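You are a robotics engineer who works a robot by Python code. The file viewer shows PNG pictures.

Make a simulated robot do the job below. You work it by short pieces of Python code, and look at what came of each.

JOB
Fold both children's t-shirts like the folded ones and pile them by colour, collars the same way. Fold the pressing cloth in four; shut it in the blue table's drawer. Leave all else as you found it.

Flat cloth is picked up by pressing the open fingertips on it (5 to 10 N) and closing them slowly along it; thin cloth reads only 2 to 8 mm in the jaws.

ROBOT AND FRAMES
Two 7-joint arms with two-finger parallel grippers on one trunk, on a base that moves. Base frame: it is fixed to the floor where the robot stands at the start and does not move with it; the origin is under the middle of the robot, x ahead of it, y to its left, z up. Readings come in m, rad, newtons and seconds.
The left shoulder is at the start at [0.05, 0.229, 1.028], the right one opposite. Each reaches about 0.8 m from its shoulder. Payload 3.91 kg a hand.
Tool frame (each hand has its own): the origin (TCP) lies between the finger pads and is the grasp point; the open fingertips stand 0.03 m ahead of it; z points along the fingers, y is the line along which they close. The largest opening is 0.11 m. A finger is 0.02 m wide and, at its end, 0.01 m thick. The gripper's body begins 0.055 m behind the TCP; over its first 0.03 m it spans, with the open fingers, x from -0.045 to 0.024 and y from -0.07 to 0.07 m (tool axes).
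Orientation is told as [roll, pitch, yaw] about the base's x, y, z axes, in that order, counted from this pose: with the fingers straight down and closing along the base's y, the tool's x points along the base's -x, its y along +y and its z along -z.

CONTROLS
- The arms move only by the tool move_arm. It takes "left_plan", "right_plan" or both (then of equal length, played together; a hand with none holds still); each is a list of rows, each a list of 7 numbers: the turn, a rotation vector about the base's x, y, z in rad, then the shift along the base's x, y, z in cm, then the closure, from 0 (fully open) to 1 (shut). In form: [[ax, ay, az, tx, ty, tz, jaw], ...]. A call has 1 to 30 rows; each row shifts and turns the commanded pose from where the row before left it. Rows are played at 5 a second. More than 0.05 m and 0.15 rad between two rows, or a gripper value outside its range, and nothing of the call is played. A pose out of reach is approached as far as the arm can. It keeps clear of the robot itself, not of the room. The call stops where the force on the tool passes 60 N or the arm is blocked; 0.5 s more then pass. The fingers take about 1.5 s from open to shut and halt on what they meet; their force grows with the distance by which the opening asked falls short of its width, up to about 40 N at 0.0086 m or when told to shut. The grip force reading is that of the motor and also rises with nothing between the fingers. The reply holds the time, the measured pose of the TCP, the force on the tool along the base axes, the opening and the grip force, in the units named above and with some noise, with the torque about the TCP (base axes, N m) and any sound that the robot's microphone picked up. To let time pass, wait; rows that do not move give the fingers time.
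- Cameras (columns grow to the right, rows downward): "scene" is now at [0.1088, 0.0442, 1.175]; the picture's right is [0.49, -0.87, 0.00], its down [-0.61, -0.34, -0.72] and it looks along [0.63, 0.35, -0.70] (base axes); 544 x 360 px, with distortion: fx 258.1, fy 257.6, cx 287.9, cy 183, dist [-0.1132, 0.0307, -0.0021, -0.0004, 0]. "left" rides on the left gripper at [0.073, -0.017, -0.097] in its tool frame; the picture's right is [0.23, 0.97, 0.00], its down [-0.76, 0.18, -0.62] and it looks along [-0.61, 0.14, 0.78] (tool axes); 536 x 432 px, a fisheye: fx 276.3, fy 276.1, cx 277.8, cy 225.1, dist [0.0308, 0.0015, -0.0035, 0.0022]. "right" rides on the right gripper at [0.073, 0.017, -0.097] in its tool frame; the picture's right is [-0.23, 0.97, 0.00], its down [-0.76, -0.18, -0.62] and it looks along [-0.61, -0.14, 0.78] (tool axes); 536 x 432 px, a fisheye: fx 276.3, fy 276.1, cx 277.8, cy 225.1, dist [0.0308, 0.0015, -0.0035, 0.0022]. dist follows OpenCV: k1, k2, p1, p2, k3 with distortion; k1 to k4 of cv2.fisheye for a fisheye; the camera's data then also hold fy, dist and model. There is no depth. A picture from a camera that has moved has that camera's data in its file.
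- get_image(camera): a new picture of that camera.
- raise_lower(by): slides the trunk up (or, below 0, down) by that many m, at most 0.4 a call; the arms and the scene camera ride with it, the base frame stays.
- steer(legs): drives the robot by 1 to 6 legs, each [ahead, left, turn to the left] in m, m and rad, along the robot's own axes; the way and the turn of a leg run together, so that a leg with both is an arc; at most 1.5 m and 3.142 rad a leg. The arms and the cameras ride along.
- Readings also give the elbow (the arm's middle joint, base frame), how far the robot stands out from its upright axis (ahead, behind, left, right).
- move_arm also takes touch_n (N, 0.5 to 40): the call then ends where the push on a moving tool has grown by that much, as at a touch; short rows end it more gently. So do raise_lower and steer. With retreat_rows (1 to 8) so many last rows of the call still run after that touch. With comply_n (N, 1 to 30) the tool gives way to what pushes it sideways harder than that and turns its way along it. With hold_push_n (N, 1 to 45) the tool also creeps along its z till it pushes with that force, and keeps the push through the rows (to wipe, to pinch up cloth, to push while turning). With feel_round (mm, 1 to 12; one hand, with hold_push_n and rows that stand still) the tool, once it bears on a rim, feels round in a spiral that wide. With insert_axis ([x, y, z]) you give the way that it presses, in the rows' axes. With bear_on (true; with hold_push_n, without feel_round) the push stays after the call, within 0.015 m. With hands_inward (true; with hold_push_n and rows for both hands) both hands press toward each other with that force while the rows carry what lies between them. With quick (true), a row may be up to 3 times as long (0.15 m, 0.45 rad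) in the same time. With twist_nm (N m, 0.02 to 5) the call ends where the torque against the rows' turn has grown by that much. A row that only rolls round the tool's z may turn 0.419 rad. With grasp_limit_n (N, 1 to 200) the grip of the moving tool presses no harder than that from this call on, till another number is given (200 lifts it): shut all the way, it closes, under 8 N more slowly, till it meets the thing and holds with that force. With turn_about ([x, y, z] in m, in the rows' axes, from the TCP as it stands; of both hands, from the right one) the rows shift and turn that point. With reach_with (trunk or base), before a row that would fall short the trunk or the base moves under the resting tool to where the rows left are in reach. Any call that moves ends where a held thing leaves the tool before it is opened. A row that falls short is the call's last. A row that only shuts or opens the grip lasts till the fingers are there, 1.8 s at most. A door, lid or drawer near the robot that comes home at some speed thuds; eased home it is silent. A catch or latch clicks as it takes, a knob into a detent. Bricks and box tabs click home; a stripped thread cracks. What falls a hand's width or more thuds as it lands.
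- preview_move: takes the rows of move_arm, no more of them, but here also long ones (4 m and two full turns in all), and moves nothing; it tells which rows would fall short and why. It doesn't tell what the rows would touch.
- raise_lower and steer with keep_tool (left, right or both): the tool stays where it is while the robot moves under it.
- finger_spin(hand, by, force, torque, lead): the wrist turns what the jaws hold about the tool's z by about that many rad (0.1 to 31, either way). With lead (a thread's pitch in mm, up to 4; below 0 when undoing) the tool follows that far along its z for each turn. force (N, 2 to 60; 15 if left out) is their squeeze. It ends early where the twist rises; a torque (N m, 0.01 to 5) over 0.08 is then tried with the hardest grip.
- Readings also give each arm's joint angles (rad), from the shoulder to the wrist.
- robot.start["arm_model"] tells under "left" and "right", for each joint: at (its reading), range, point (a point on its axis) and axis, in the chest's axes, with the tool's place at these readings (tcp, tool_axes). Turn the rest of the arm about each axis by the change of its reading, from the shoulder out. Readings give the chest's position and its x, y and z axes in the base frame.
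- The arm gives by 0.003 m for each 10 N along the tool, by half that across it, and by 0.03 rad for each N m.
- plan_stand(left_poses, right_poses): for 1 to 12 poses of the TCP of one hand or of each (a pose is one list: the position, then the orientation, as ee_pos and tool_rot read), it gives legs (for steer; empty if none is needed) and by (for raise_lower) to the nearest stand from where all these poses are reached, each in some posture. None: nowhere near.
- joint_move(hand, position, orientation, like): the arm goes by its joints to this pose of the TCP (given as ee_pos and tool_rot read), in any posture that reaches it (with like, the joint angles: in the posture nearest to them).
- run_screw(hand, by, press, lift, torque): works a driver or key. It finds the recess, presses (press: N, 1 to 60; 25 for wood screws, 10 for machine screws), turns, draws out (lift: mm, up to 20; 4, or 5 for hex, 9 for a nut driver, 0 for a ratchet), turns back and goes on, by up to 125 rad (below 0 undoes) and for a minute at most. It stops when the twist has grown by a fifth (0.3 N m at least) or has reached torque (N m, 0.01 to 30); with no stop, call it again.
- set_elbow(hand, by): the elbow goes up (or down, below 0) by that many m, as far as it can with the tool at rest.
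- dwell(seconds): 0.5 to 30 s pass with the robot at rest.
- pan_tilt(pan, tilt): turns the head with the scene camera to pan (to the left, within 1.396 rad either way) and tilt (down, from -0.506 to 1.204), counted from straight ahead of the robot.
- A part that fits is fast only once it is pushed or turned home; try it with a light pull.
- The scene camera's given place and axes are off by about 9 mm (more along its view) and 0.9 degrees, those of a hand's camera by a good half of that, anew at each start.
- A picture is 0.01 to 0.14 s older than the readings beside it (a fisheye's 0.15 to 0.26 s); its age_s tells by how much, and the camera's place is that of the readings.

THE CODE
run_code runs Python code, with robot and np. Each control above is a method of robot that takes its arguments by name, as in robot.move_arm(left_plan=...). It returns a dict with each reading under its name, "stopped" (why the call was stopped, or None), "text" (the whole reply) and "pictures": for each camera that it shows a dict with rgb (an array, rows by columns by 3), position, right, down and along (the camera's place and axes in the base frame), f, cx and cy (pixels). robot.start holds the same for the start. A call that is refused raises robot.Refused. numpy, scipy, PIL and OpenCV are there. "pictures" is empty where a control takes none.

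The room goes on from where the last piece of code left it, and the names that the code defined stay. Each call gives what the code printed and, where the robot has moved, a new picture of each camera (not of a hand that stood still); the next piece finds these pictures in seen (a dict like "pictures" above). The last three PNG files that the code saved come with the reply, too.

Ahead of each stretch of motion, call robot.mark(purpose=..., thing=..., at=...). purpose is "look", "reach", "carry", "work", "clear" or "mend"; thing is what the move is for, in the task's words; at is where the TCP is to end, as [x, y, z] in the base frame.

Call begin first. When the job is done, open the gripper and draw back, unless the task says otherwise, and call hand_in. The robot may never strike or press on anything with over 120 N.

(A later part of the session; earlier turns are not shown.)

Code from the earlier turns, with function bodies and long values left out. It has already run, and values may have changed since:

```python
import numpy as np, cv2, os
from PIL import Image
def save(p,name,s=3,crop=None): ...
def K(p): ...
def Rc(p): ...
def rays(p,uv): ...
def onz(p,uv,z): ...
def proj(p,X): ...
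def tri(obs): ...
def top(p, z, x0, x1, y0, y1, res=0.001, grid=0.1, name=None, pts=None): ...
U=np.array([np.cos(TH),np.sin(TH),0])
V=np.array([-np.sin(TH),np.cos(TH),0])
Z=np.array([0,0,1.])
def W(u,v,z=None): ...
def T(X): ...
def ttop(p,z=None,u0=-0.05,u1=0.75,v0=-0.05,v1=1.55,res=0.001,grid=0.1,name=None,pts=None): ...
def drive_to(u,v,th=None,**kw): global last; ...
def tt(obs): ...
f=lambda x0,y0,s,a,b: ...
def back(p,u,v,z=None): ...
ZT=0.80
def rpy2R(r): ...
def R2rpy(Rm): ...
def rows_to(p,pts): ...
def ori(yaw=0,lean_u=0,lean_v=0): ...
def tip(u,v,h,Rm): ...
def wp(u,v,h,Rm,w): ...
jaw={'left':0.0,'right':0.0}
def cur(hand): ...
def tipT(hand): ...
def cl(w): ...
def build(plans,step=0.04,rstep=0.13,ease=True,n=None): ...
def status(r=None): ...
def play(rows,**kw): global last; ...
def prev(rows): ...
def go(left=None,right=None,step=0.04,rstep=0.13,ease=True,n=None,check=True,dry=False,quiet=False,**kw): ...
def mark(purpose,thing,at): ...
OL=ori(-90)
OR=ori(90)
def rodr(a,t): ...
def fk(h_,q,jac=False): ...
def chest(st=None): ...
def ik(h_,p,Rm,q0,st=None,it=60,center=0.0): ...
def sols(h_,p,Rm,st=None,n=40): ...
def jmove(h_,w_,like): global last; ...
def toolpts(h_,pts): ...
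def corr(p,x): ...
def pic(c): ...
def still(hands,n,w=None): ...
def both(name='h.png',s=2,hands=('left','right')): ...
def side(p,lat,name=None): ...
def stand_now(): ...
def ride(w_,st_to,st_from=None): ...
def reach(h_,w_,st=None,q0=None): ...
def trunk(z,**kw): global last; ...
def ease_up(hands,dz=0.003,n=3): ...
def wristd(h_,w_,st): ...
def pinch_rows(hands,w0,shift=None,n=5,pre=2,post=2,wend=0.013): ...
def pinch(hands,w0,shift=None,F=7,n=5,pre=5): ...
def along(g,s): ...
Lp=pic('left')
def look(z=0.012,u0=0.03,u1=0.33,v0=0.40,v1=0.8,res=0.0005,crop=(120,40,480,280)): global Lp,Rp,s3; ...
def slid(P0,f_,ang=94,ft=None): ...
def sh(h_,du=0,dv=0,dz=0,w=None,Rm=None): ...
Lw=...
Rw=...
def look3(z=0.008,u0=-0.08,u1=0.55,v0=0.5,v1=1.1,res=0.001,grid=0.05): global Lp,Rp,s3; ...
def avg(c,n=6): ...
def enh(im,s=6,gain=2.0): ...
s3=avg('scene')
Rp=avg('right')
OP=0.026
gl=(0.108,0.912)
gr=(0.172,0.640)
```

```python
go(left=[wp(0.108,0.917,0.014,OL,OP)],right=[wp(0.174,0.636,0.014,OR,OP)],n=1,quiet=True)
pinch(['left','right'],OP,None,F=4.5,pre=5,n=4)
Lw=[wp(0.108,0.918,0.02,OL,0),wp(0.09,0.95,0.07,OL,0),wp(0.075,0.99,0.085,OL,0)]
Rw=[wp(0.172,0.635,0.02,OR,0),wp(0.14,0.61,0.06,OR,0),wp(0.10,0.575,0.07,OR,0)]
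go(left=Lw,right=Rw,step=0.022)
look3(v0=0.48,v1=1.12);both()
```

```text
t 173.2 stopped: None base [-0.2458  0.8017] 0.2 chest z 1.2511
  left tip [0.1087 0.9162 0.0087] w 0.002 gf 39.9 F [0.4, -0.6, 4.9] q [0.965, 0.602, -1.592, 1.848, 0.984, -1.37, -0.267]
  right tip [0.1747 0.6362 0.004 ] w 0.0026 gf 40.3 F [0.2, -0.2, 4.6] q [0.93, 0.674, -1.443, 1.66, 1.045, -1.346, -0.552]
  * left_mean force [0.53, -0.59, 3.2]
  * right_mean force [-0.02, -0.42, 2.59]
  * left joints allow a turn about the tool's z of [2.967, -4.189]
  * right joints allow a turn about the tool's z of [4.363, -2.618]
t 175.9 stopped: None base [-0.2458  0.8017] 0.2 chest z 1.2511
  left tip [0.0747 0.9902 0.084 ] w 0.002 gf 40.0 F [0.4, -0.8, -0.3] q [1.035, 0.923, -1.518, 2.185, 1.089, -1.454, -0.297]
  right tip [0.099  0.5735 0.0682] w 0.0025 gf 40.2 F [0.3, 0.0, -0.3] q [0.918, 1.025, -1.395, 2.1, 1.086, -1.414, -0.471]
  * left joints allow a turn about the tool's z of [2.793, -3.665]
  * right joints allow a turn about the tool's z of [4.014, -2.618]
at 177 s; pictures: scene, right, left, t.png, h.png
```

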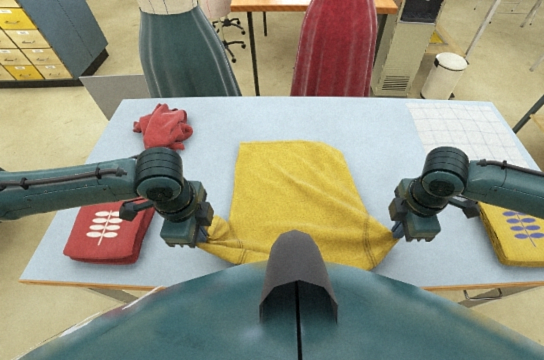

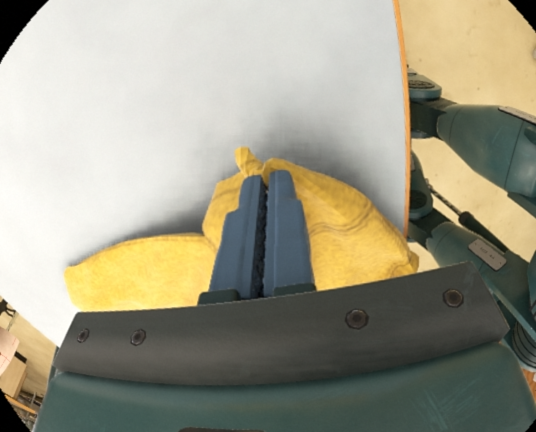

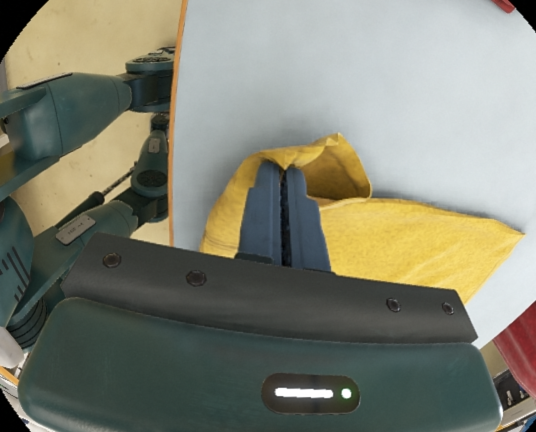

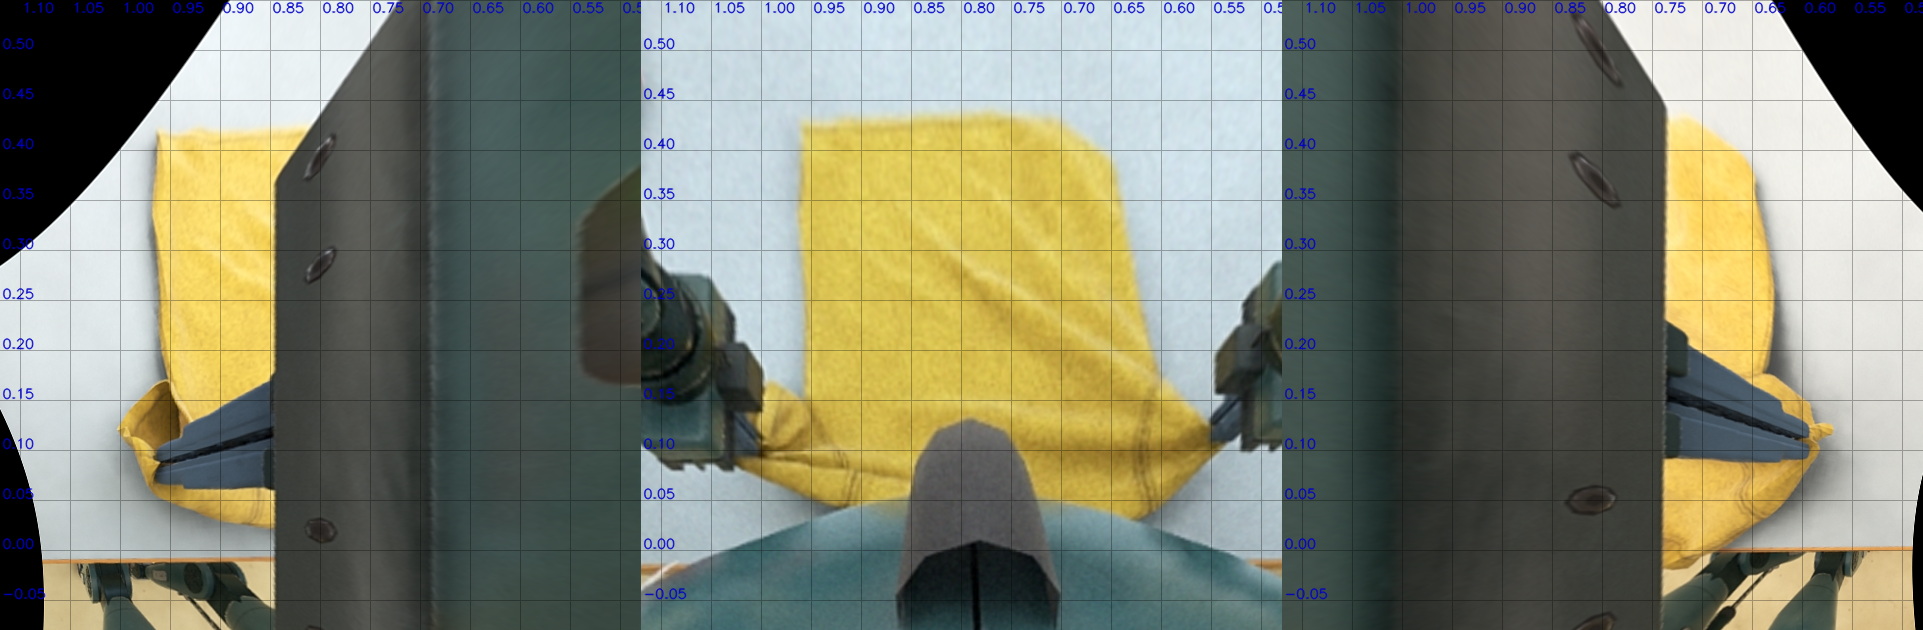

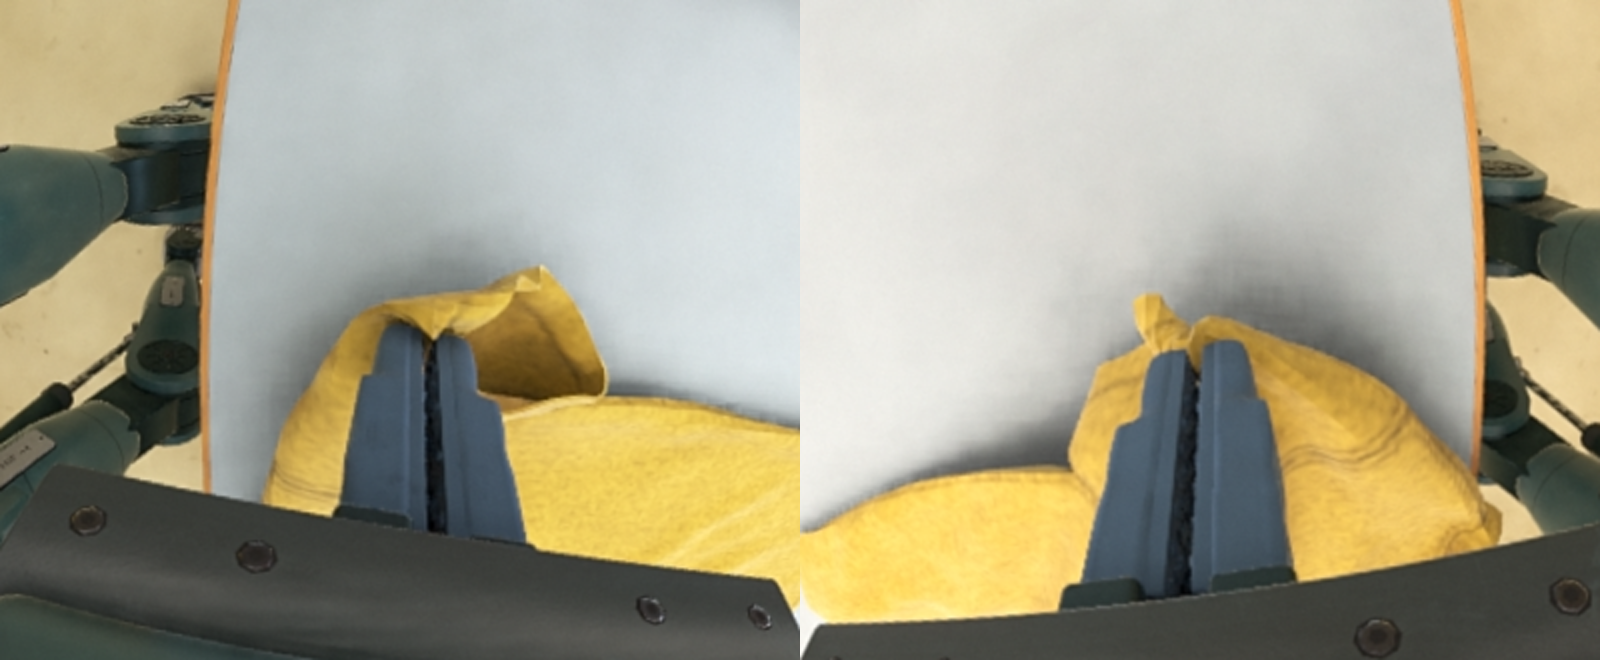

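```python
Lw=[wp(0.07,1.015,0.06,OL,0),wp(0.075,1.03,0.02,OL,0)]
Rw=[wp(0.085,0.552,0.055,OR,0),wp(0.08,0.538,0.02,OR,0)]
go(left=Lw,right=Rw,step=0.015,touch_n=3)
look3(v0=0.48,v1=1.12);both()
```

```text
t 180.8 stopped: None base [-0.2458  0.8017] 0.2 chest z 1.2511
  left tip [0.0751 1.0306 0.0195] w 0.002 gf 39.8 F [0.5, -3.2, -0.5] q [0.918, 0.995, -1.571, 2.059, 0.983, -1.269, -0.421]
  right tip [0.0796 0.5385 0.0196] w 0.0025 gf 40.0 F [0.1, 2.3, 0.1] q [0.806, 1.107, -1.436, 2.049, 1.002, -1.246, -0.548]
  * left joints allow a turn about the tool's z of [2.793, -4.538]
  * right joints allow a turn about the tool's z of [3.665, -2.443]
at 181 s; pictures: scene, right, left, t.png, h.png
```

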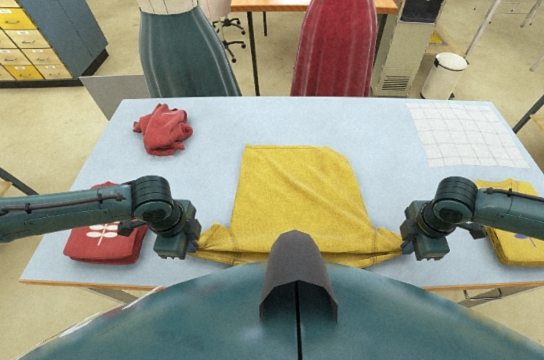

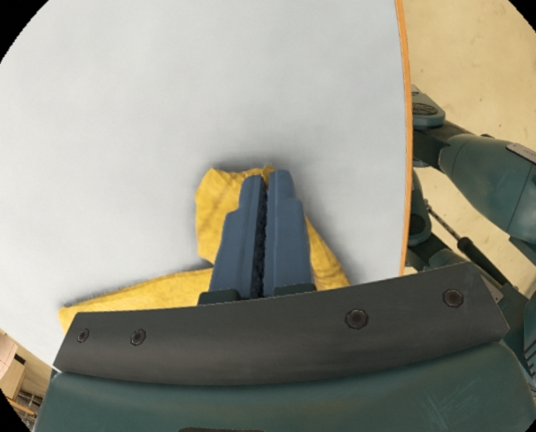

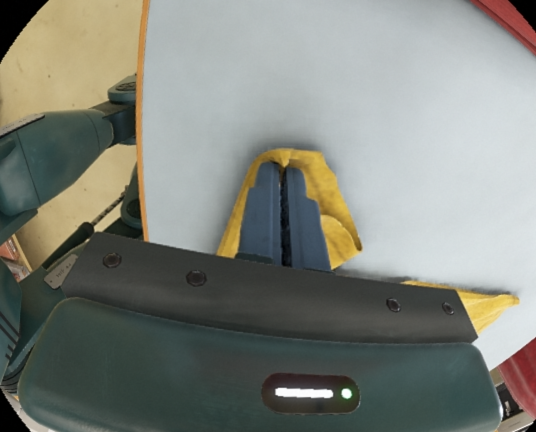

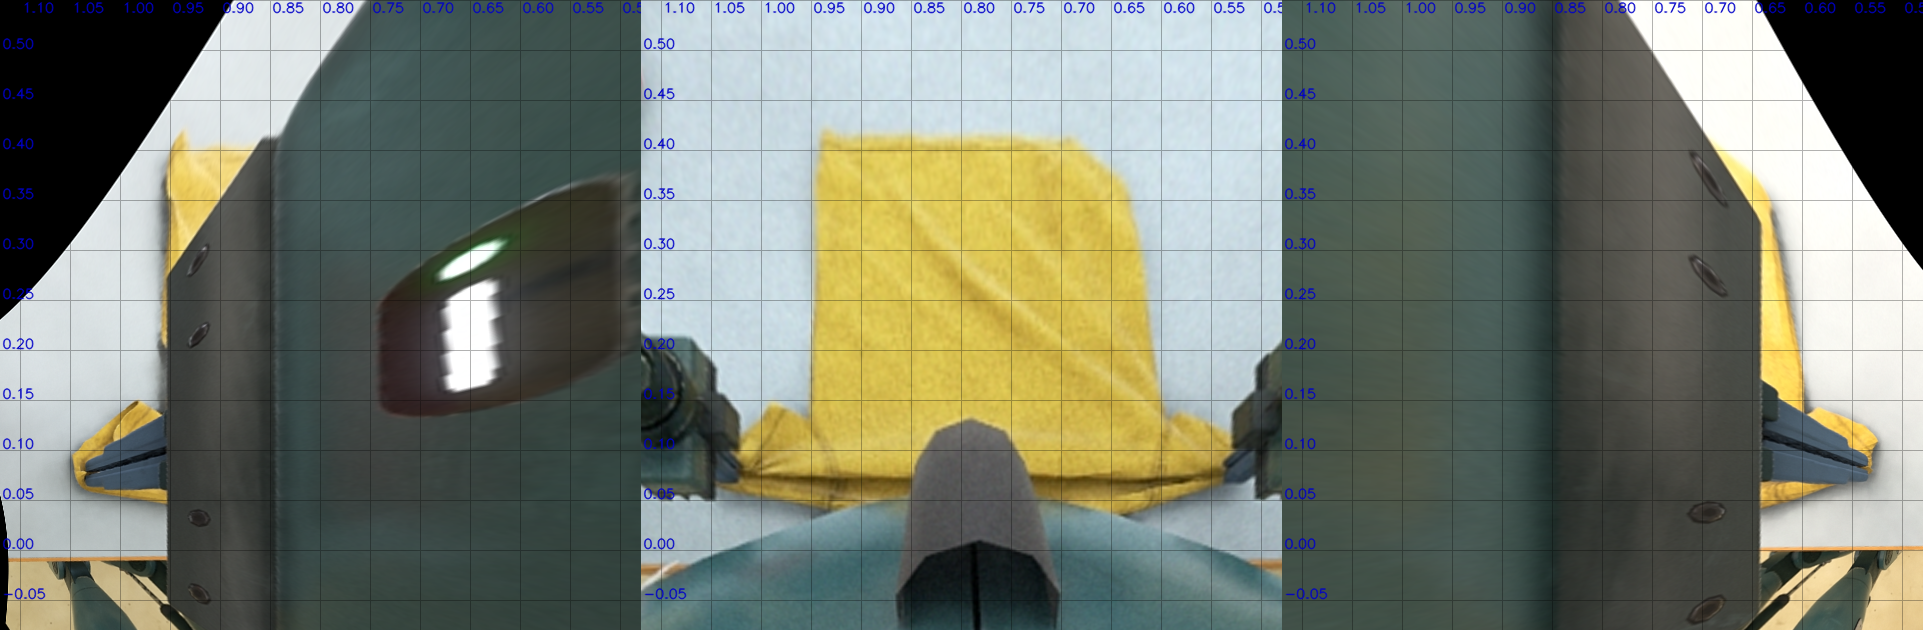

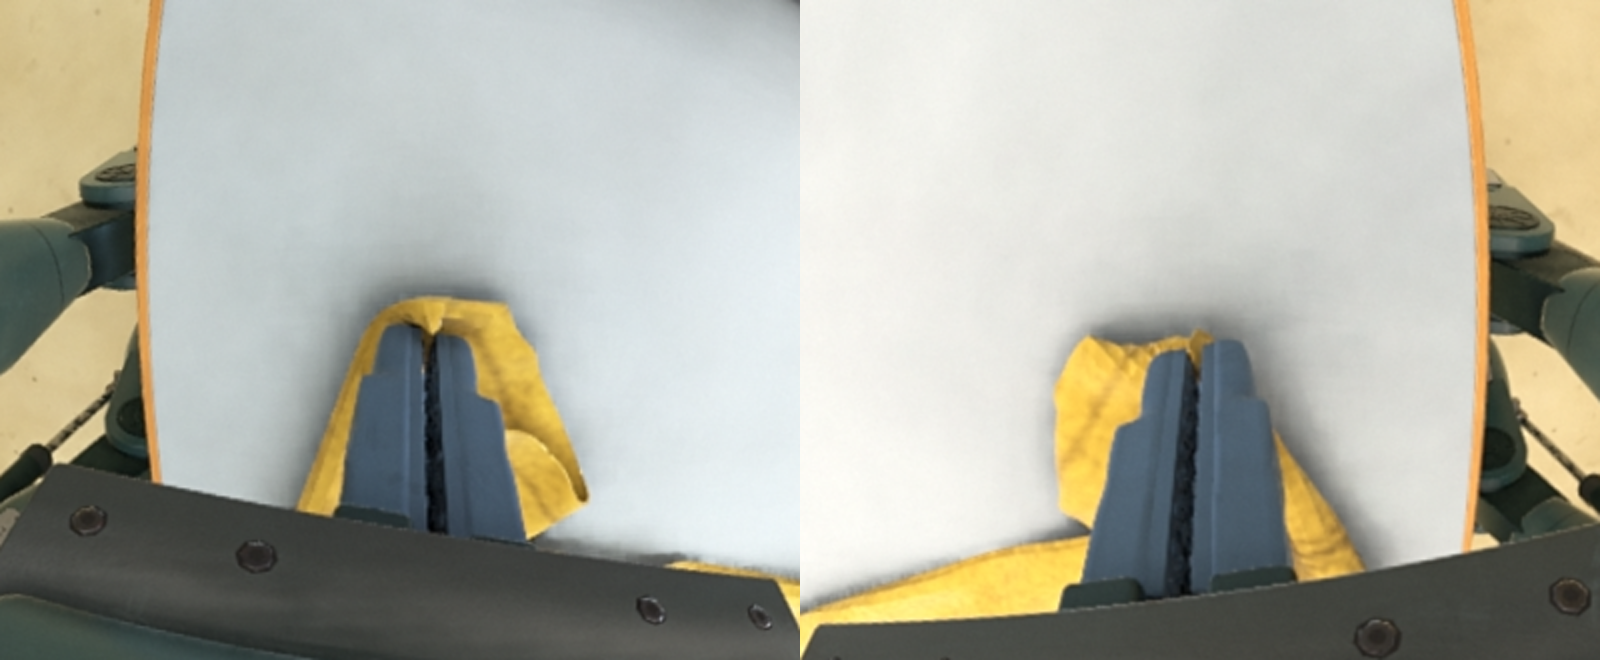

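```python
mark('clear','yellow t-shirt',tip(0.05,0.92,0.15,OL))
Lw=[wp(0.072,1.024,0.014,OL,0),wp(0.072,1.024,0.014,OL,0.022),wp(0.072,1.06,0.014,OL,0.022),wp(0.07,1.065,0.06,OL,0.03),wp(0.07,0.95,0.16,OL,0.06)]
Rw=[wp(0.077,0.545,0.014,OR,0),wp(0.077,0.545,0.014,OR,0.022),wp(0.075,0.51,0.014,OR,0.022),wp(0.07,0.505,0.06,OR,0.03),wp(0.07,0.62,0.16,OR,0.06)]
go(left=Lw,right=Rw,step=0.03)
look3(v0=0.48,v1=1.12);save(Lp,'l.png',3,(100,0,536,300));save(Rp,'r.png',3,(0,0,436,300))
```

```text
t 183.9 stopped: None base [-0.2458  0.8017] 0.2 chest z 1.2511
  left tip [0.0689 0.9497 0.1601] w 0.0601 gf 0.0 F [0.1, -0.4, -0.2] q [1.197, 0.805, -1.447, 2.279, 1.276, -1.628, -0.134]
  right tip [0.0702 0.6187 0.161 ] w 0.0596 gf 0.0 F [0.3, -0.4, 0.0] q [1.075, 0.958, -1.309, 2.32, 1.264, -1.649, -0.258]
  * left joints allow a turn about the tool's z of [2.793, -3.316]
  * right joints allow a turn about the tool's z of [3.316, -2.793]
at 184 s; pictures: scene, right, left, t.png, l.png, r.png
```

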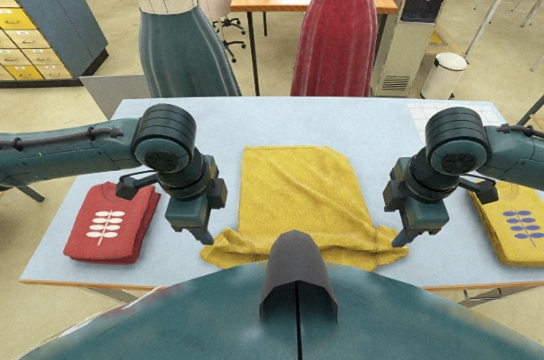

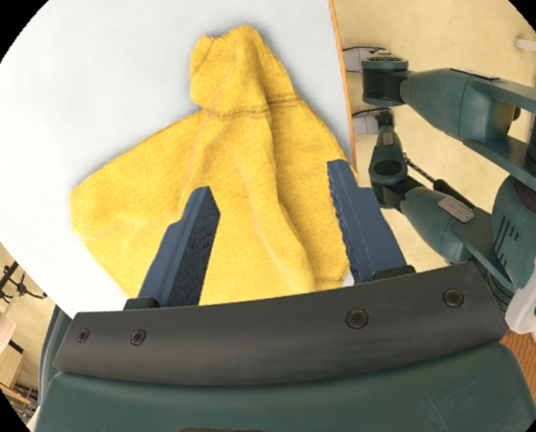

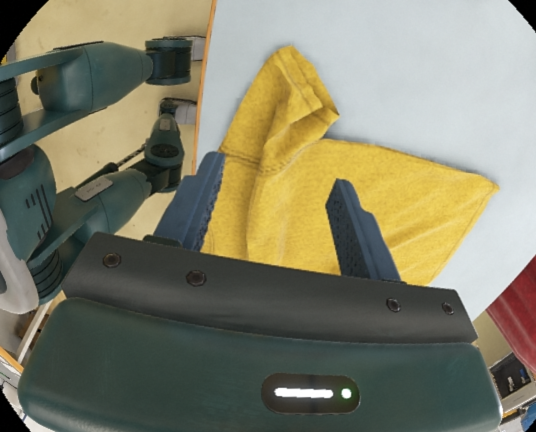

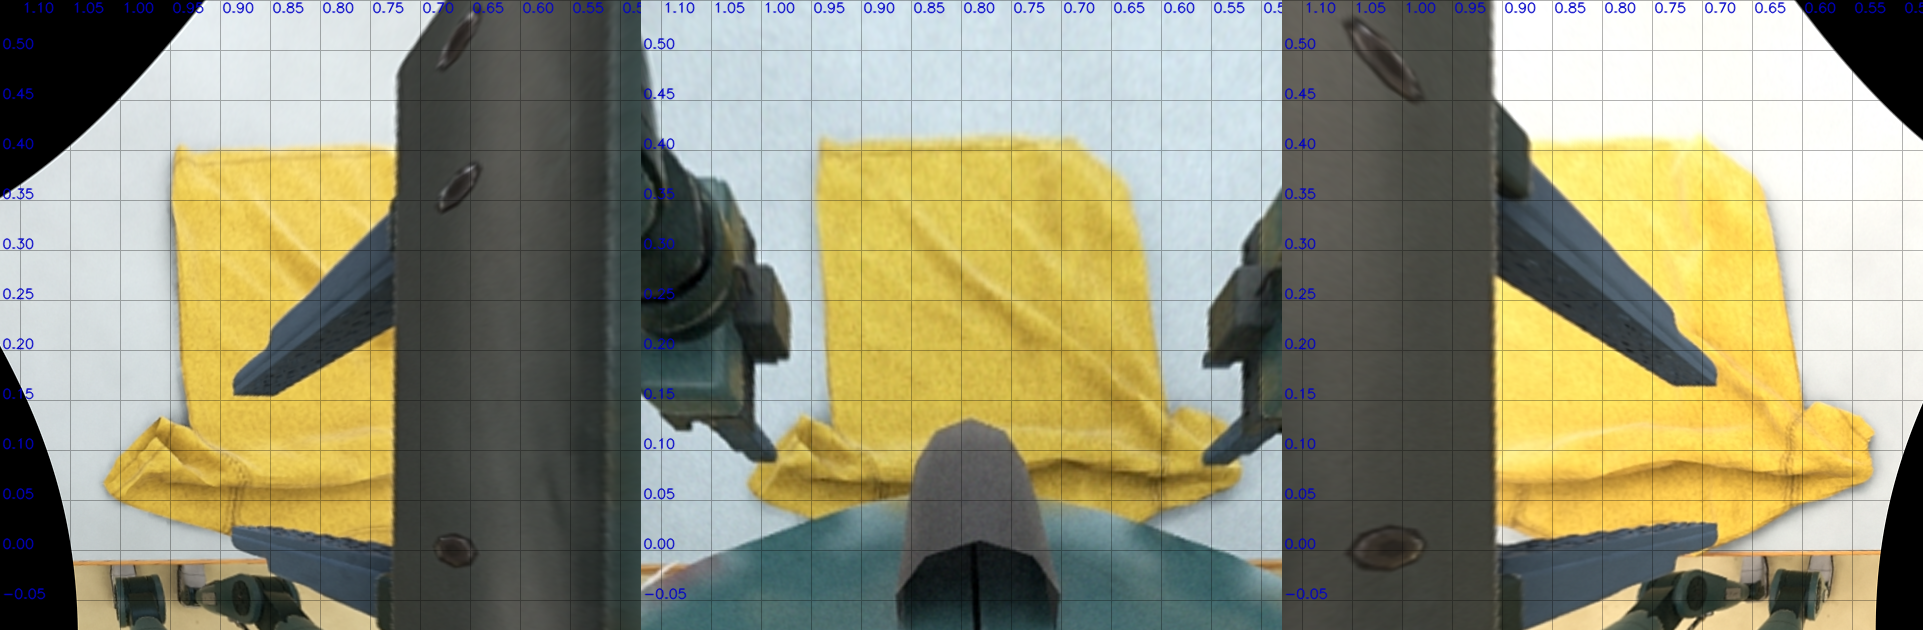

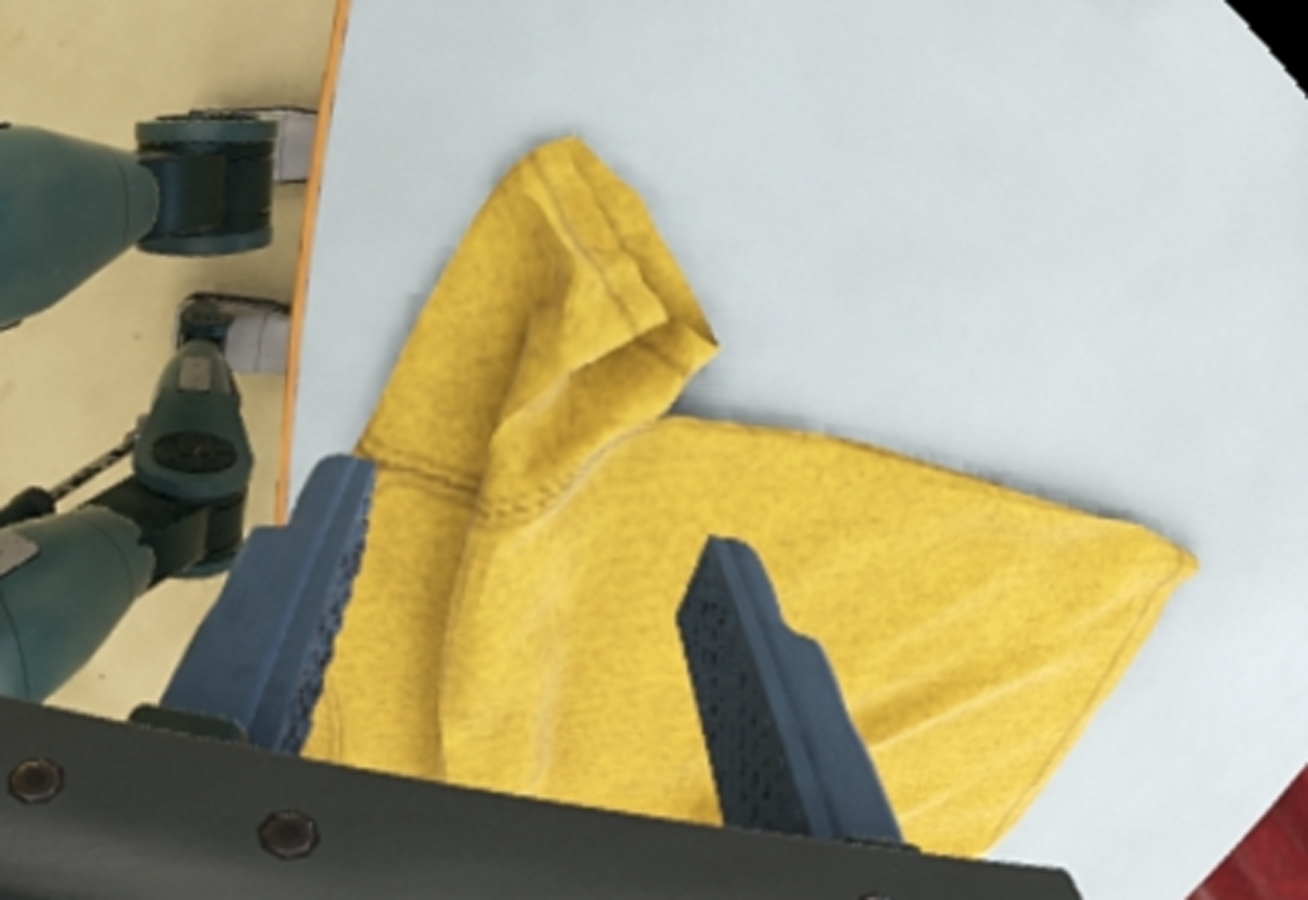

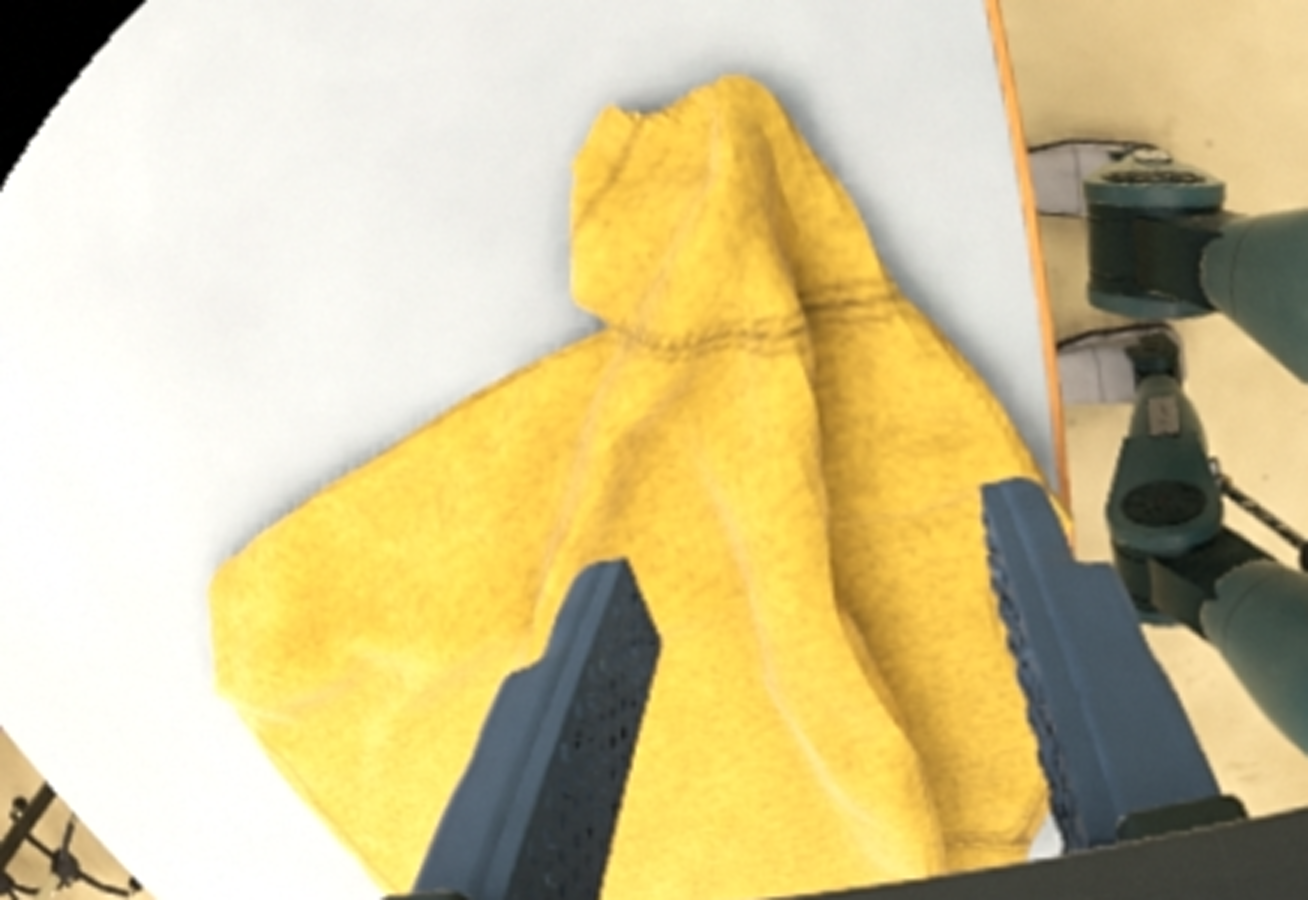

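```python
mark('mend','smooth the yellow t-shirt',tip(0.08,0.885,0.005,OL))
go(left=[wp(0.08,0.90,0.06,OL,0.06),wp(0.078,0.885,0.014,OL,0.06)],right=[wp(0.082,0.64,0.06,OR,0.06),wp(0.082,0.645,0.014,OR,0.06)],quiet=True)
def spread(moves,w0,w1,F=4,n=6,pre=5):
    rows={}
    for h_,d in moves.items():
        rows[h_+'_plan']=[[0,0,0,0,0,0,cl(w0)] for i in range(pre)]+[[0,0,0,*map(float,np.array(d)*100/n),cl(w_)] for w_ in np.linspace(w0,w1,n+1)[1:]]
    play(rows,hold_push_n=F); status()
spread({'left':0.008*V+0.004*U,'right':-0.008*V+0.004*U},0.06,0.11)
look3(v0=0.48,v1=1.12);both()
```

```text
t 188.2 stopped: None base [-0.2458  0.8017] 0.2 chest z 1.2506
  left tip [0.0819 0.893  0.0052] w 0.1094 gf 0.0 F [-0.1, -1.8, 2.7] q [0.949, 0.553, -1.628, 1.894, 0.942, -1.389, -0.168]
  right tip [0.0861 0.6385 0.0044] w 0.1099 gf 0.1 F [-0.4, 0.7, 3.1] q [0.846, 0.796, -1.508, 1.977, 0.916, -1.36, -0.323]
  * left joints allow a turn about the tool's z of [3.142, -4.014]
  * right joints allow a turn about the tool's z of [4.363, -3.142]
at 188 s; pictures: scene, right, left, t.png, h.png
```

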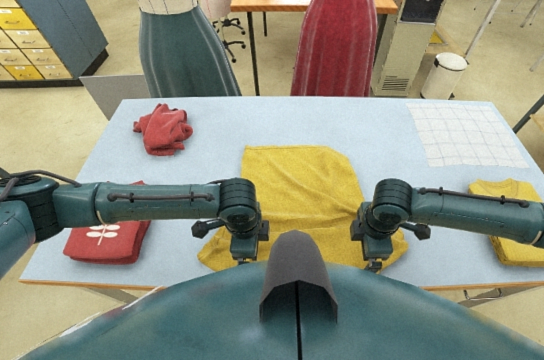

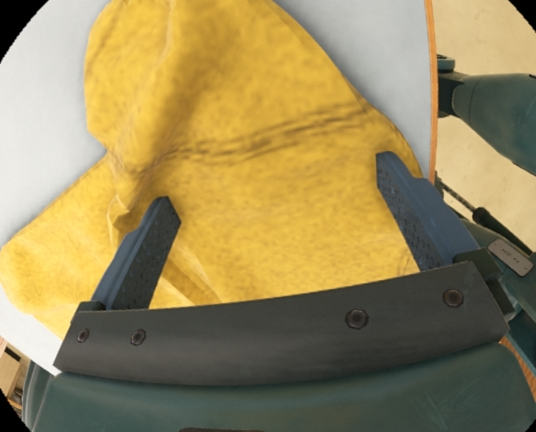

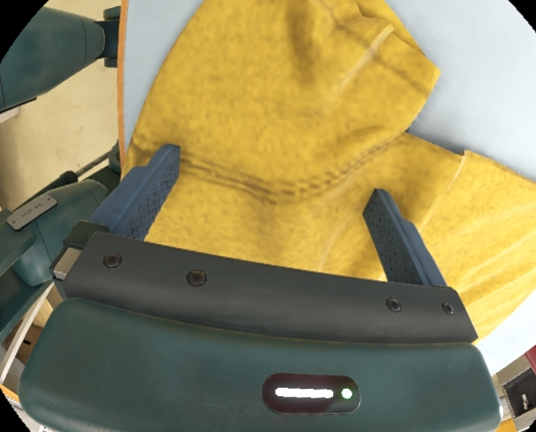

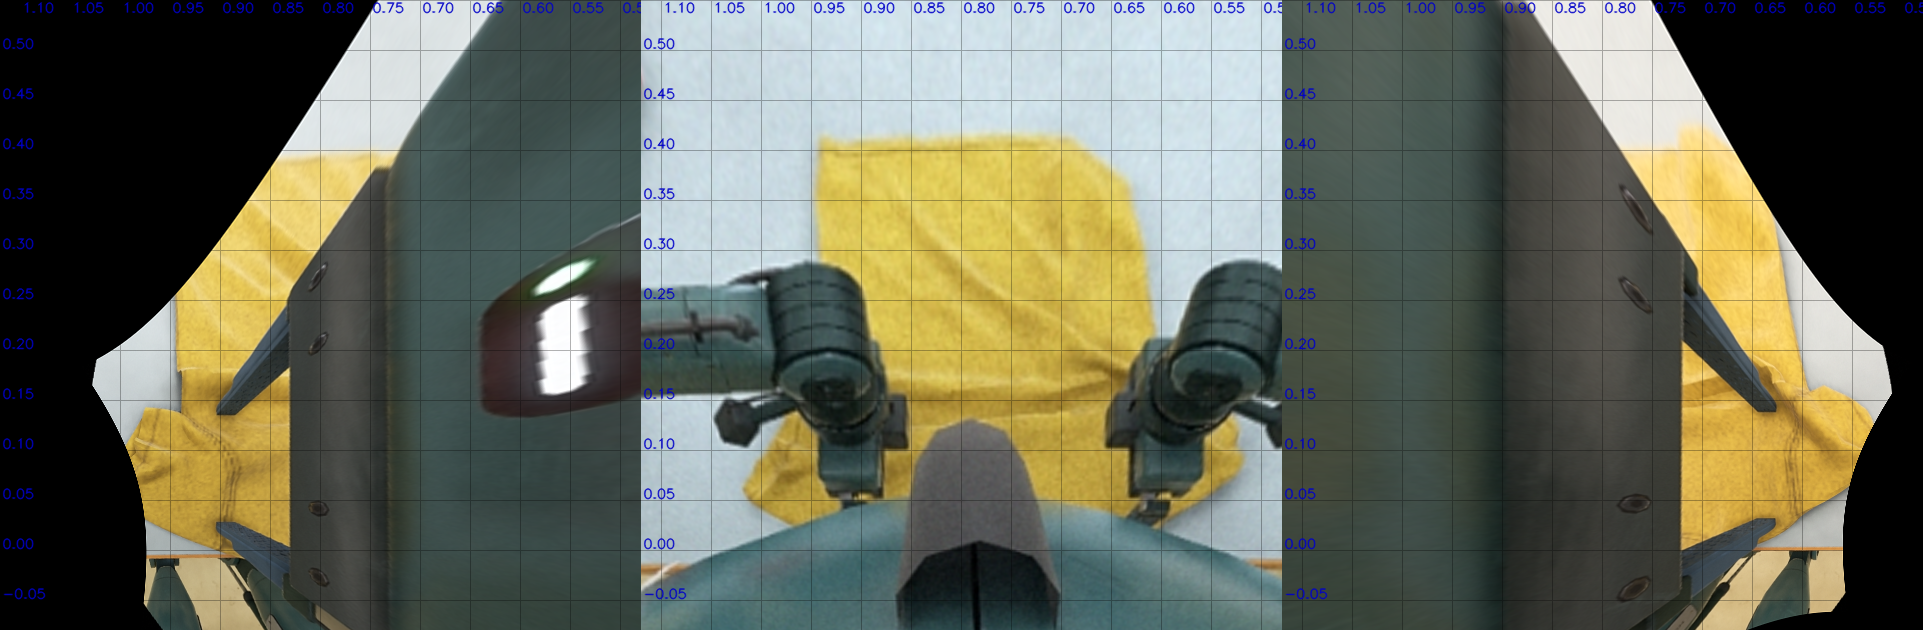

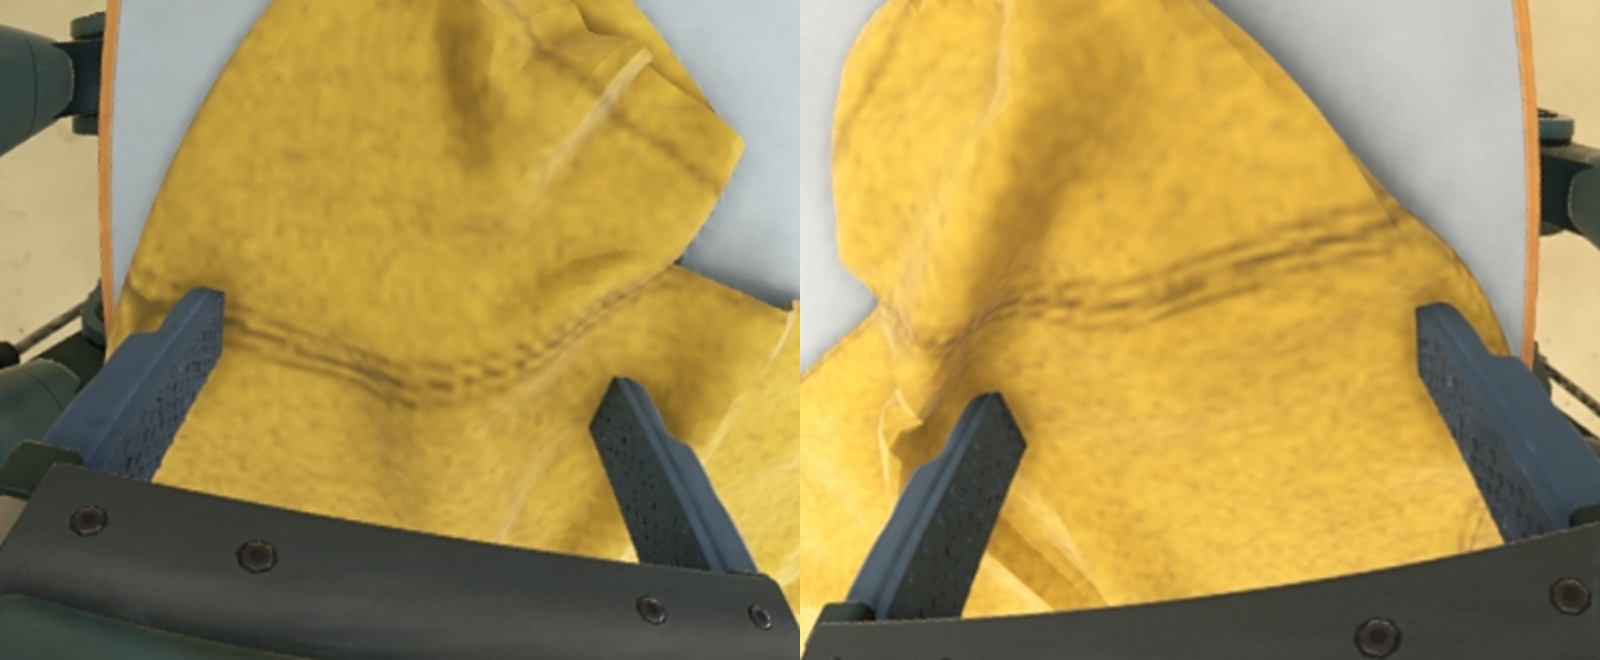

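```python
G1=ori(45,18)
mark('mend','smooth the yellow t-shirt',tip(0.385,0.625,0.005,G1))
go(right=[wp(0.09,0.64,0.04,OR,0.09),wp(0.25,0.66,0.05,ori(60,10),0.03),wp(0.345,0.665,0.016,G1,0.012)],quiet=True)
rows={'right_plan':[[0,0,0,0,0,0,jaw['right']]]*4+[[0,0,0,*map(float,(0.042*U-0.042*V)*100/6),jaw['right']]]*6}
play(rows,hold_push_n=3); status()
look3(v0=0.48,v1=1.12);both()
```

```text
t 193.2 stopped: None base [-0.2458  0.8017] 0.2 chest z 1.2501
  left tip [0.082  0.8932 0.005 ] w 0.1096 gf 0.0 F [0.1, -0.9, 4.3] q [0.949, 0.553, -1.628, 1.895, 0.944, -1.393, -0.168]
  right tip [0.3882 0.6213 0.0102] w 0.0121 gf 0.0 F [-0.4, 0.0, 0.2] q [1.016, 0.333, -1.234, 0.871, 0.916, -1.07, -0.213]
  * right joints allow a turn about the tool's z of [3.84, -2.793]
at 193 s; pictures: scene, right, t.png, h.png
```

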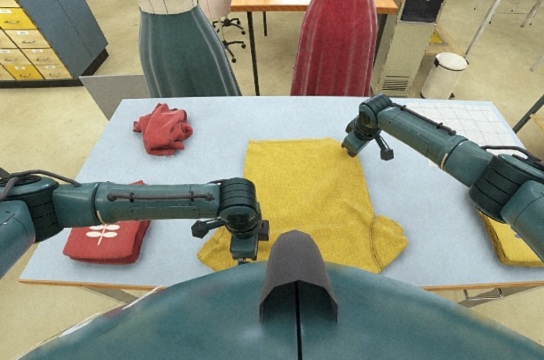

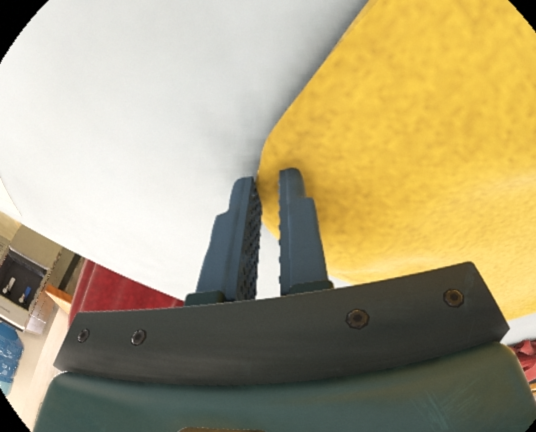

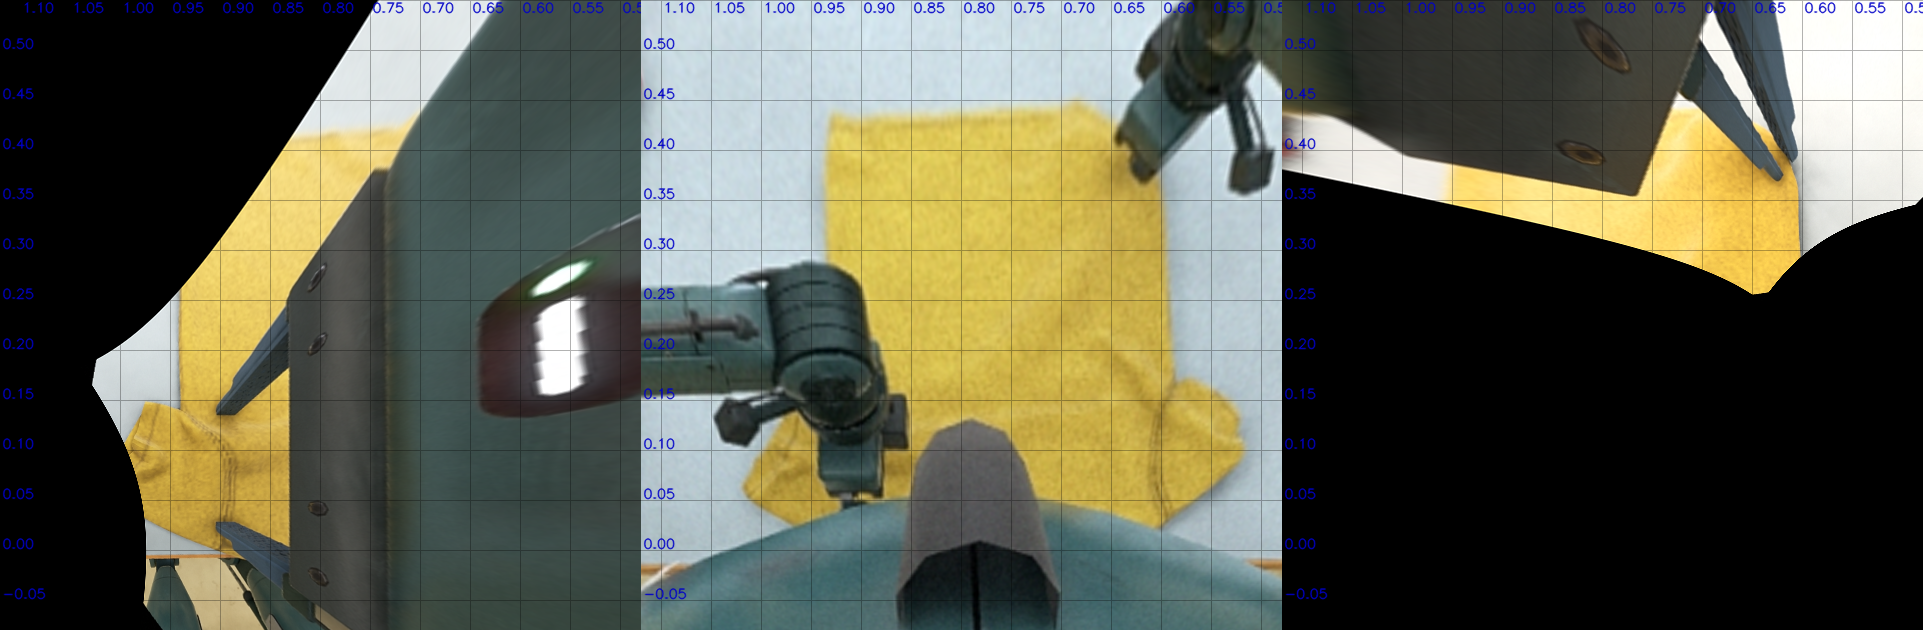

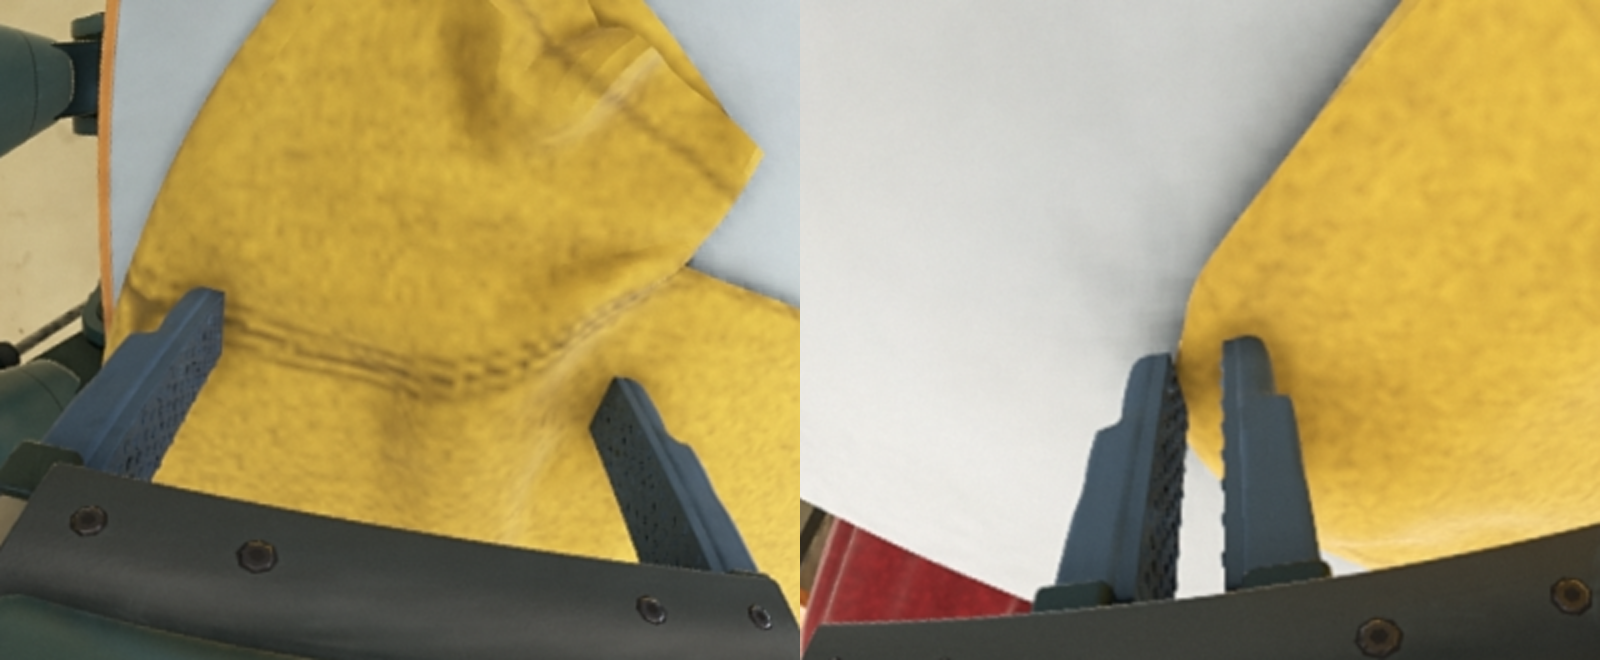

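```python
def test(Lw,Rw,st,lift=True):
    L_=[ride(w_,st) for w_ in Lw];R_=[ride(w_,st) for w_ in Rw]
    if lift:
        L_=[sh('left',0,0,0.1),(L_[0][0]+0.08*Z,L_[0][1],None)]+L_; R_=[sh('right',0,0,0.1),(R_[0][0]+0.08*Z,R_[0][1],None)]+R_
    rows=build({'left':L_,'right':R_},0.05,0.15); t=prev(rows); print(st,len(rows['left_plan']),t[:420])
for st in [(-0.22,0.66,-15,1.17),(-0.22,0.70,-25,1.17),(-0.22,0.62,-10,1.17)]:
    Lw=[wp(0.36,0.615,0.005,ori(0,10),0.03),wp(0.36,0.66,0.05,ori(0,10,-5),0),wp(0.36,0.72,0.02,ori(0,10,-25),0)]
    Rw=[wp(0.085,0.545,0.005,ori(0),0.03),wp(0.085,0.66,0.11,ori(0,0,-5),0),wp(0.085,0.78,0.02,ori(0,0,-20),0)]
    test(Lw,Rw,st)
```

```text
(-0.22, 0.66, -15, 1.17) 37 right hand would fall short: row 18, 19 (row 18: joint 2 at its end (1 is at the shoulder); short by 0.036 m and 0.052 rad; no clear posture reaches the last pose from here; it does with the base 0.0 m ahead and 0.1 to the left and the trunk moved by -0.15; it does with the tool turned by [0.471, -0.192, 0.122] rad about the base axes; with reach_with the robot looks for a place from which the rows are in reach)
(-0.22, 0.7, -25, 1.17) 39 right hand would fall short: row 19, 20 (row 19: joint 2 at its end (1 is at the shoulder); short by 0.046 m and 0.052 rad; no clear posture reaches the last pose from here; it does with the base 0.0 m ahead and 0.1 to the left; it does with the tool turned by [0.489, -0.122, 0.122] rad about the base axes; with reach_with the robot looks for a place from which the rows are in reach)
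(-0.22, 0.62, -10, 1.17) 36 right hand would fall short: row 17, 18 (row 17: joint 2 at its end (1 is at the shoulder); short by 0.009 m and 0.017 rad; no clear posture reaches the last pose from here; it does with the base 0.0 m ahead and 0.1 to the left and the trunk moved by -0.15; with reach_with the robot looks for a place from which the rows are in reach)
at 193 s; pictures: scene
```

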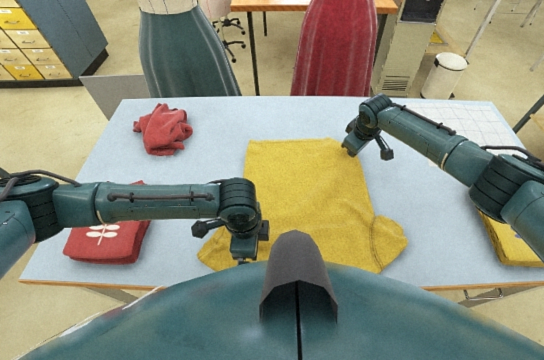

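```python
for st in [(-0.22,0.74,-10,1.15),(-0.22,0.72,-5,1.15),(-0.22,0.76,-15,1.15)]:
    Lw=[wp(0.36,0.615,0.005,ori(0,15),0.03),wp(0.36,0.66,0.05,ori(0,12,-5),0),wp(0.36,0.72,0.02,ori(0,10,-25),0)]
    Rw=[wp(0.085,0.545,0.005,ori(0),0.03),wp(0.085,0.66,0.11,ori(0,0,-5),0),wp(0.085,0.78,0.02,ori(0,0,-20),0)]
    test(Lw,Rw,st); print(reach('left',Lw[0],st),reach('right',Rw[-1],st))
```

```text
(-0.22, 0.74, -10, 1.15) 37 every row is in reach
err 0.0000 q [ 1.18 -0.06 -1.3   0.89  0.86 -1.41  1.1 ] margin 0.34 err 0.0002 q [ 1.28 -0.27 -1.74  1.5   1.32 -1.82  1.63] margin 0.13
(-0.22, 0.72, -5, 1.15) 36 every row is in reach
err 0.0000 q [ 1.19 -0.14 -1.31  0.82  0.86 -1.39  1.03] margin 0.27 err 0.0002 q [ 1.28 -0.25 -1.73  1.49  1.34 -1.81  1.69] margin 0.16
(-0.22, 0.76, -15, 1.15) 37 every row is in reach
err 0.0000 q [ 1.17  0.02 -1.29  0.95  0.85 -1.44  1.16] margin 0.42 err 0.0002 q [ 1.28 -0.29 -1.74  1.5   1.3  -1.82  1.57] margin 0.11
at 193 s; pictures: scene
```

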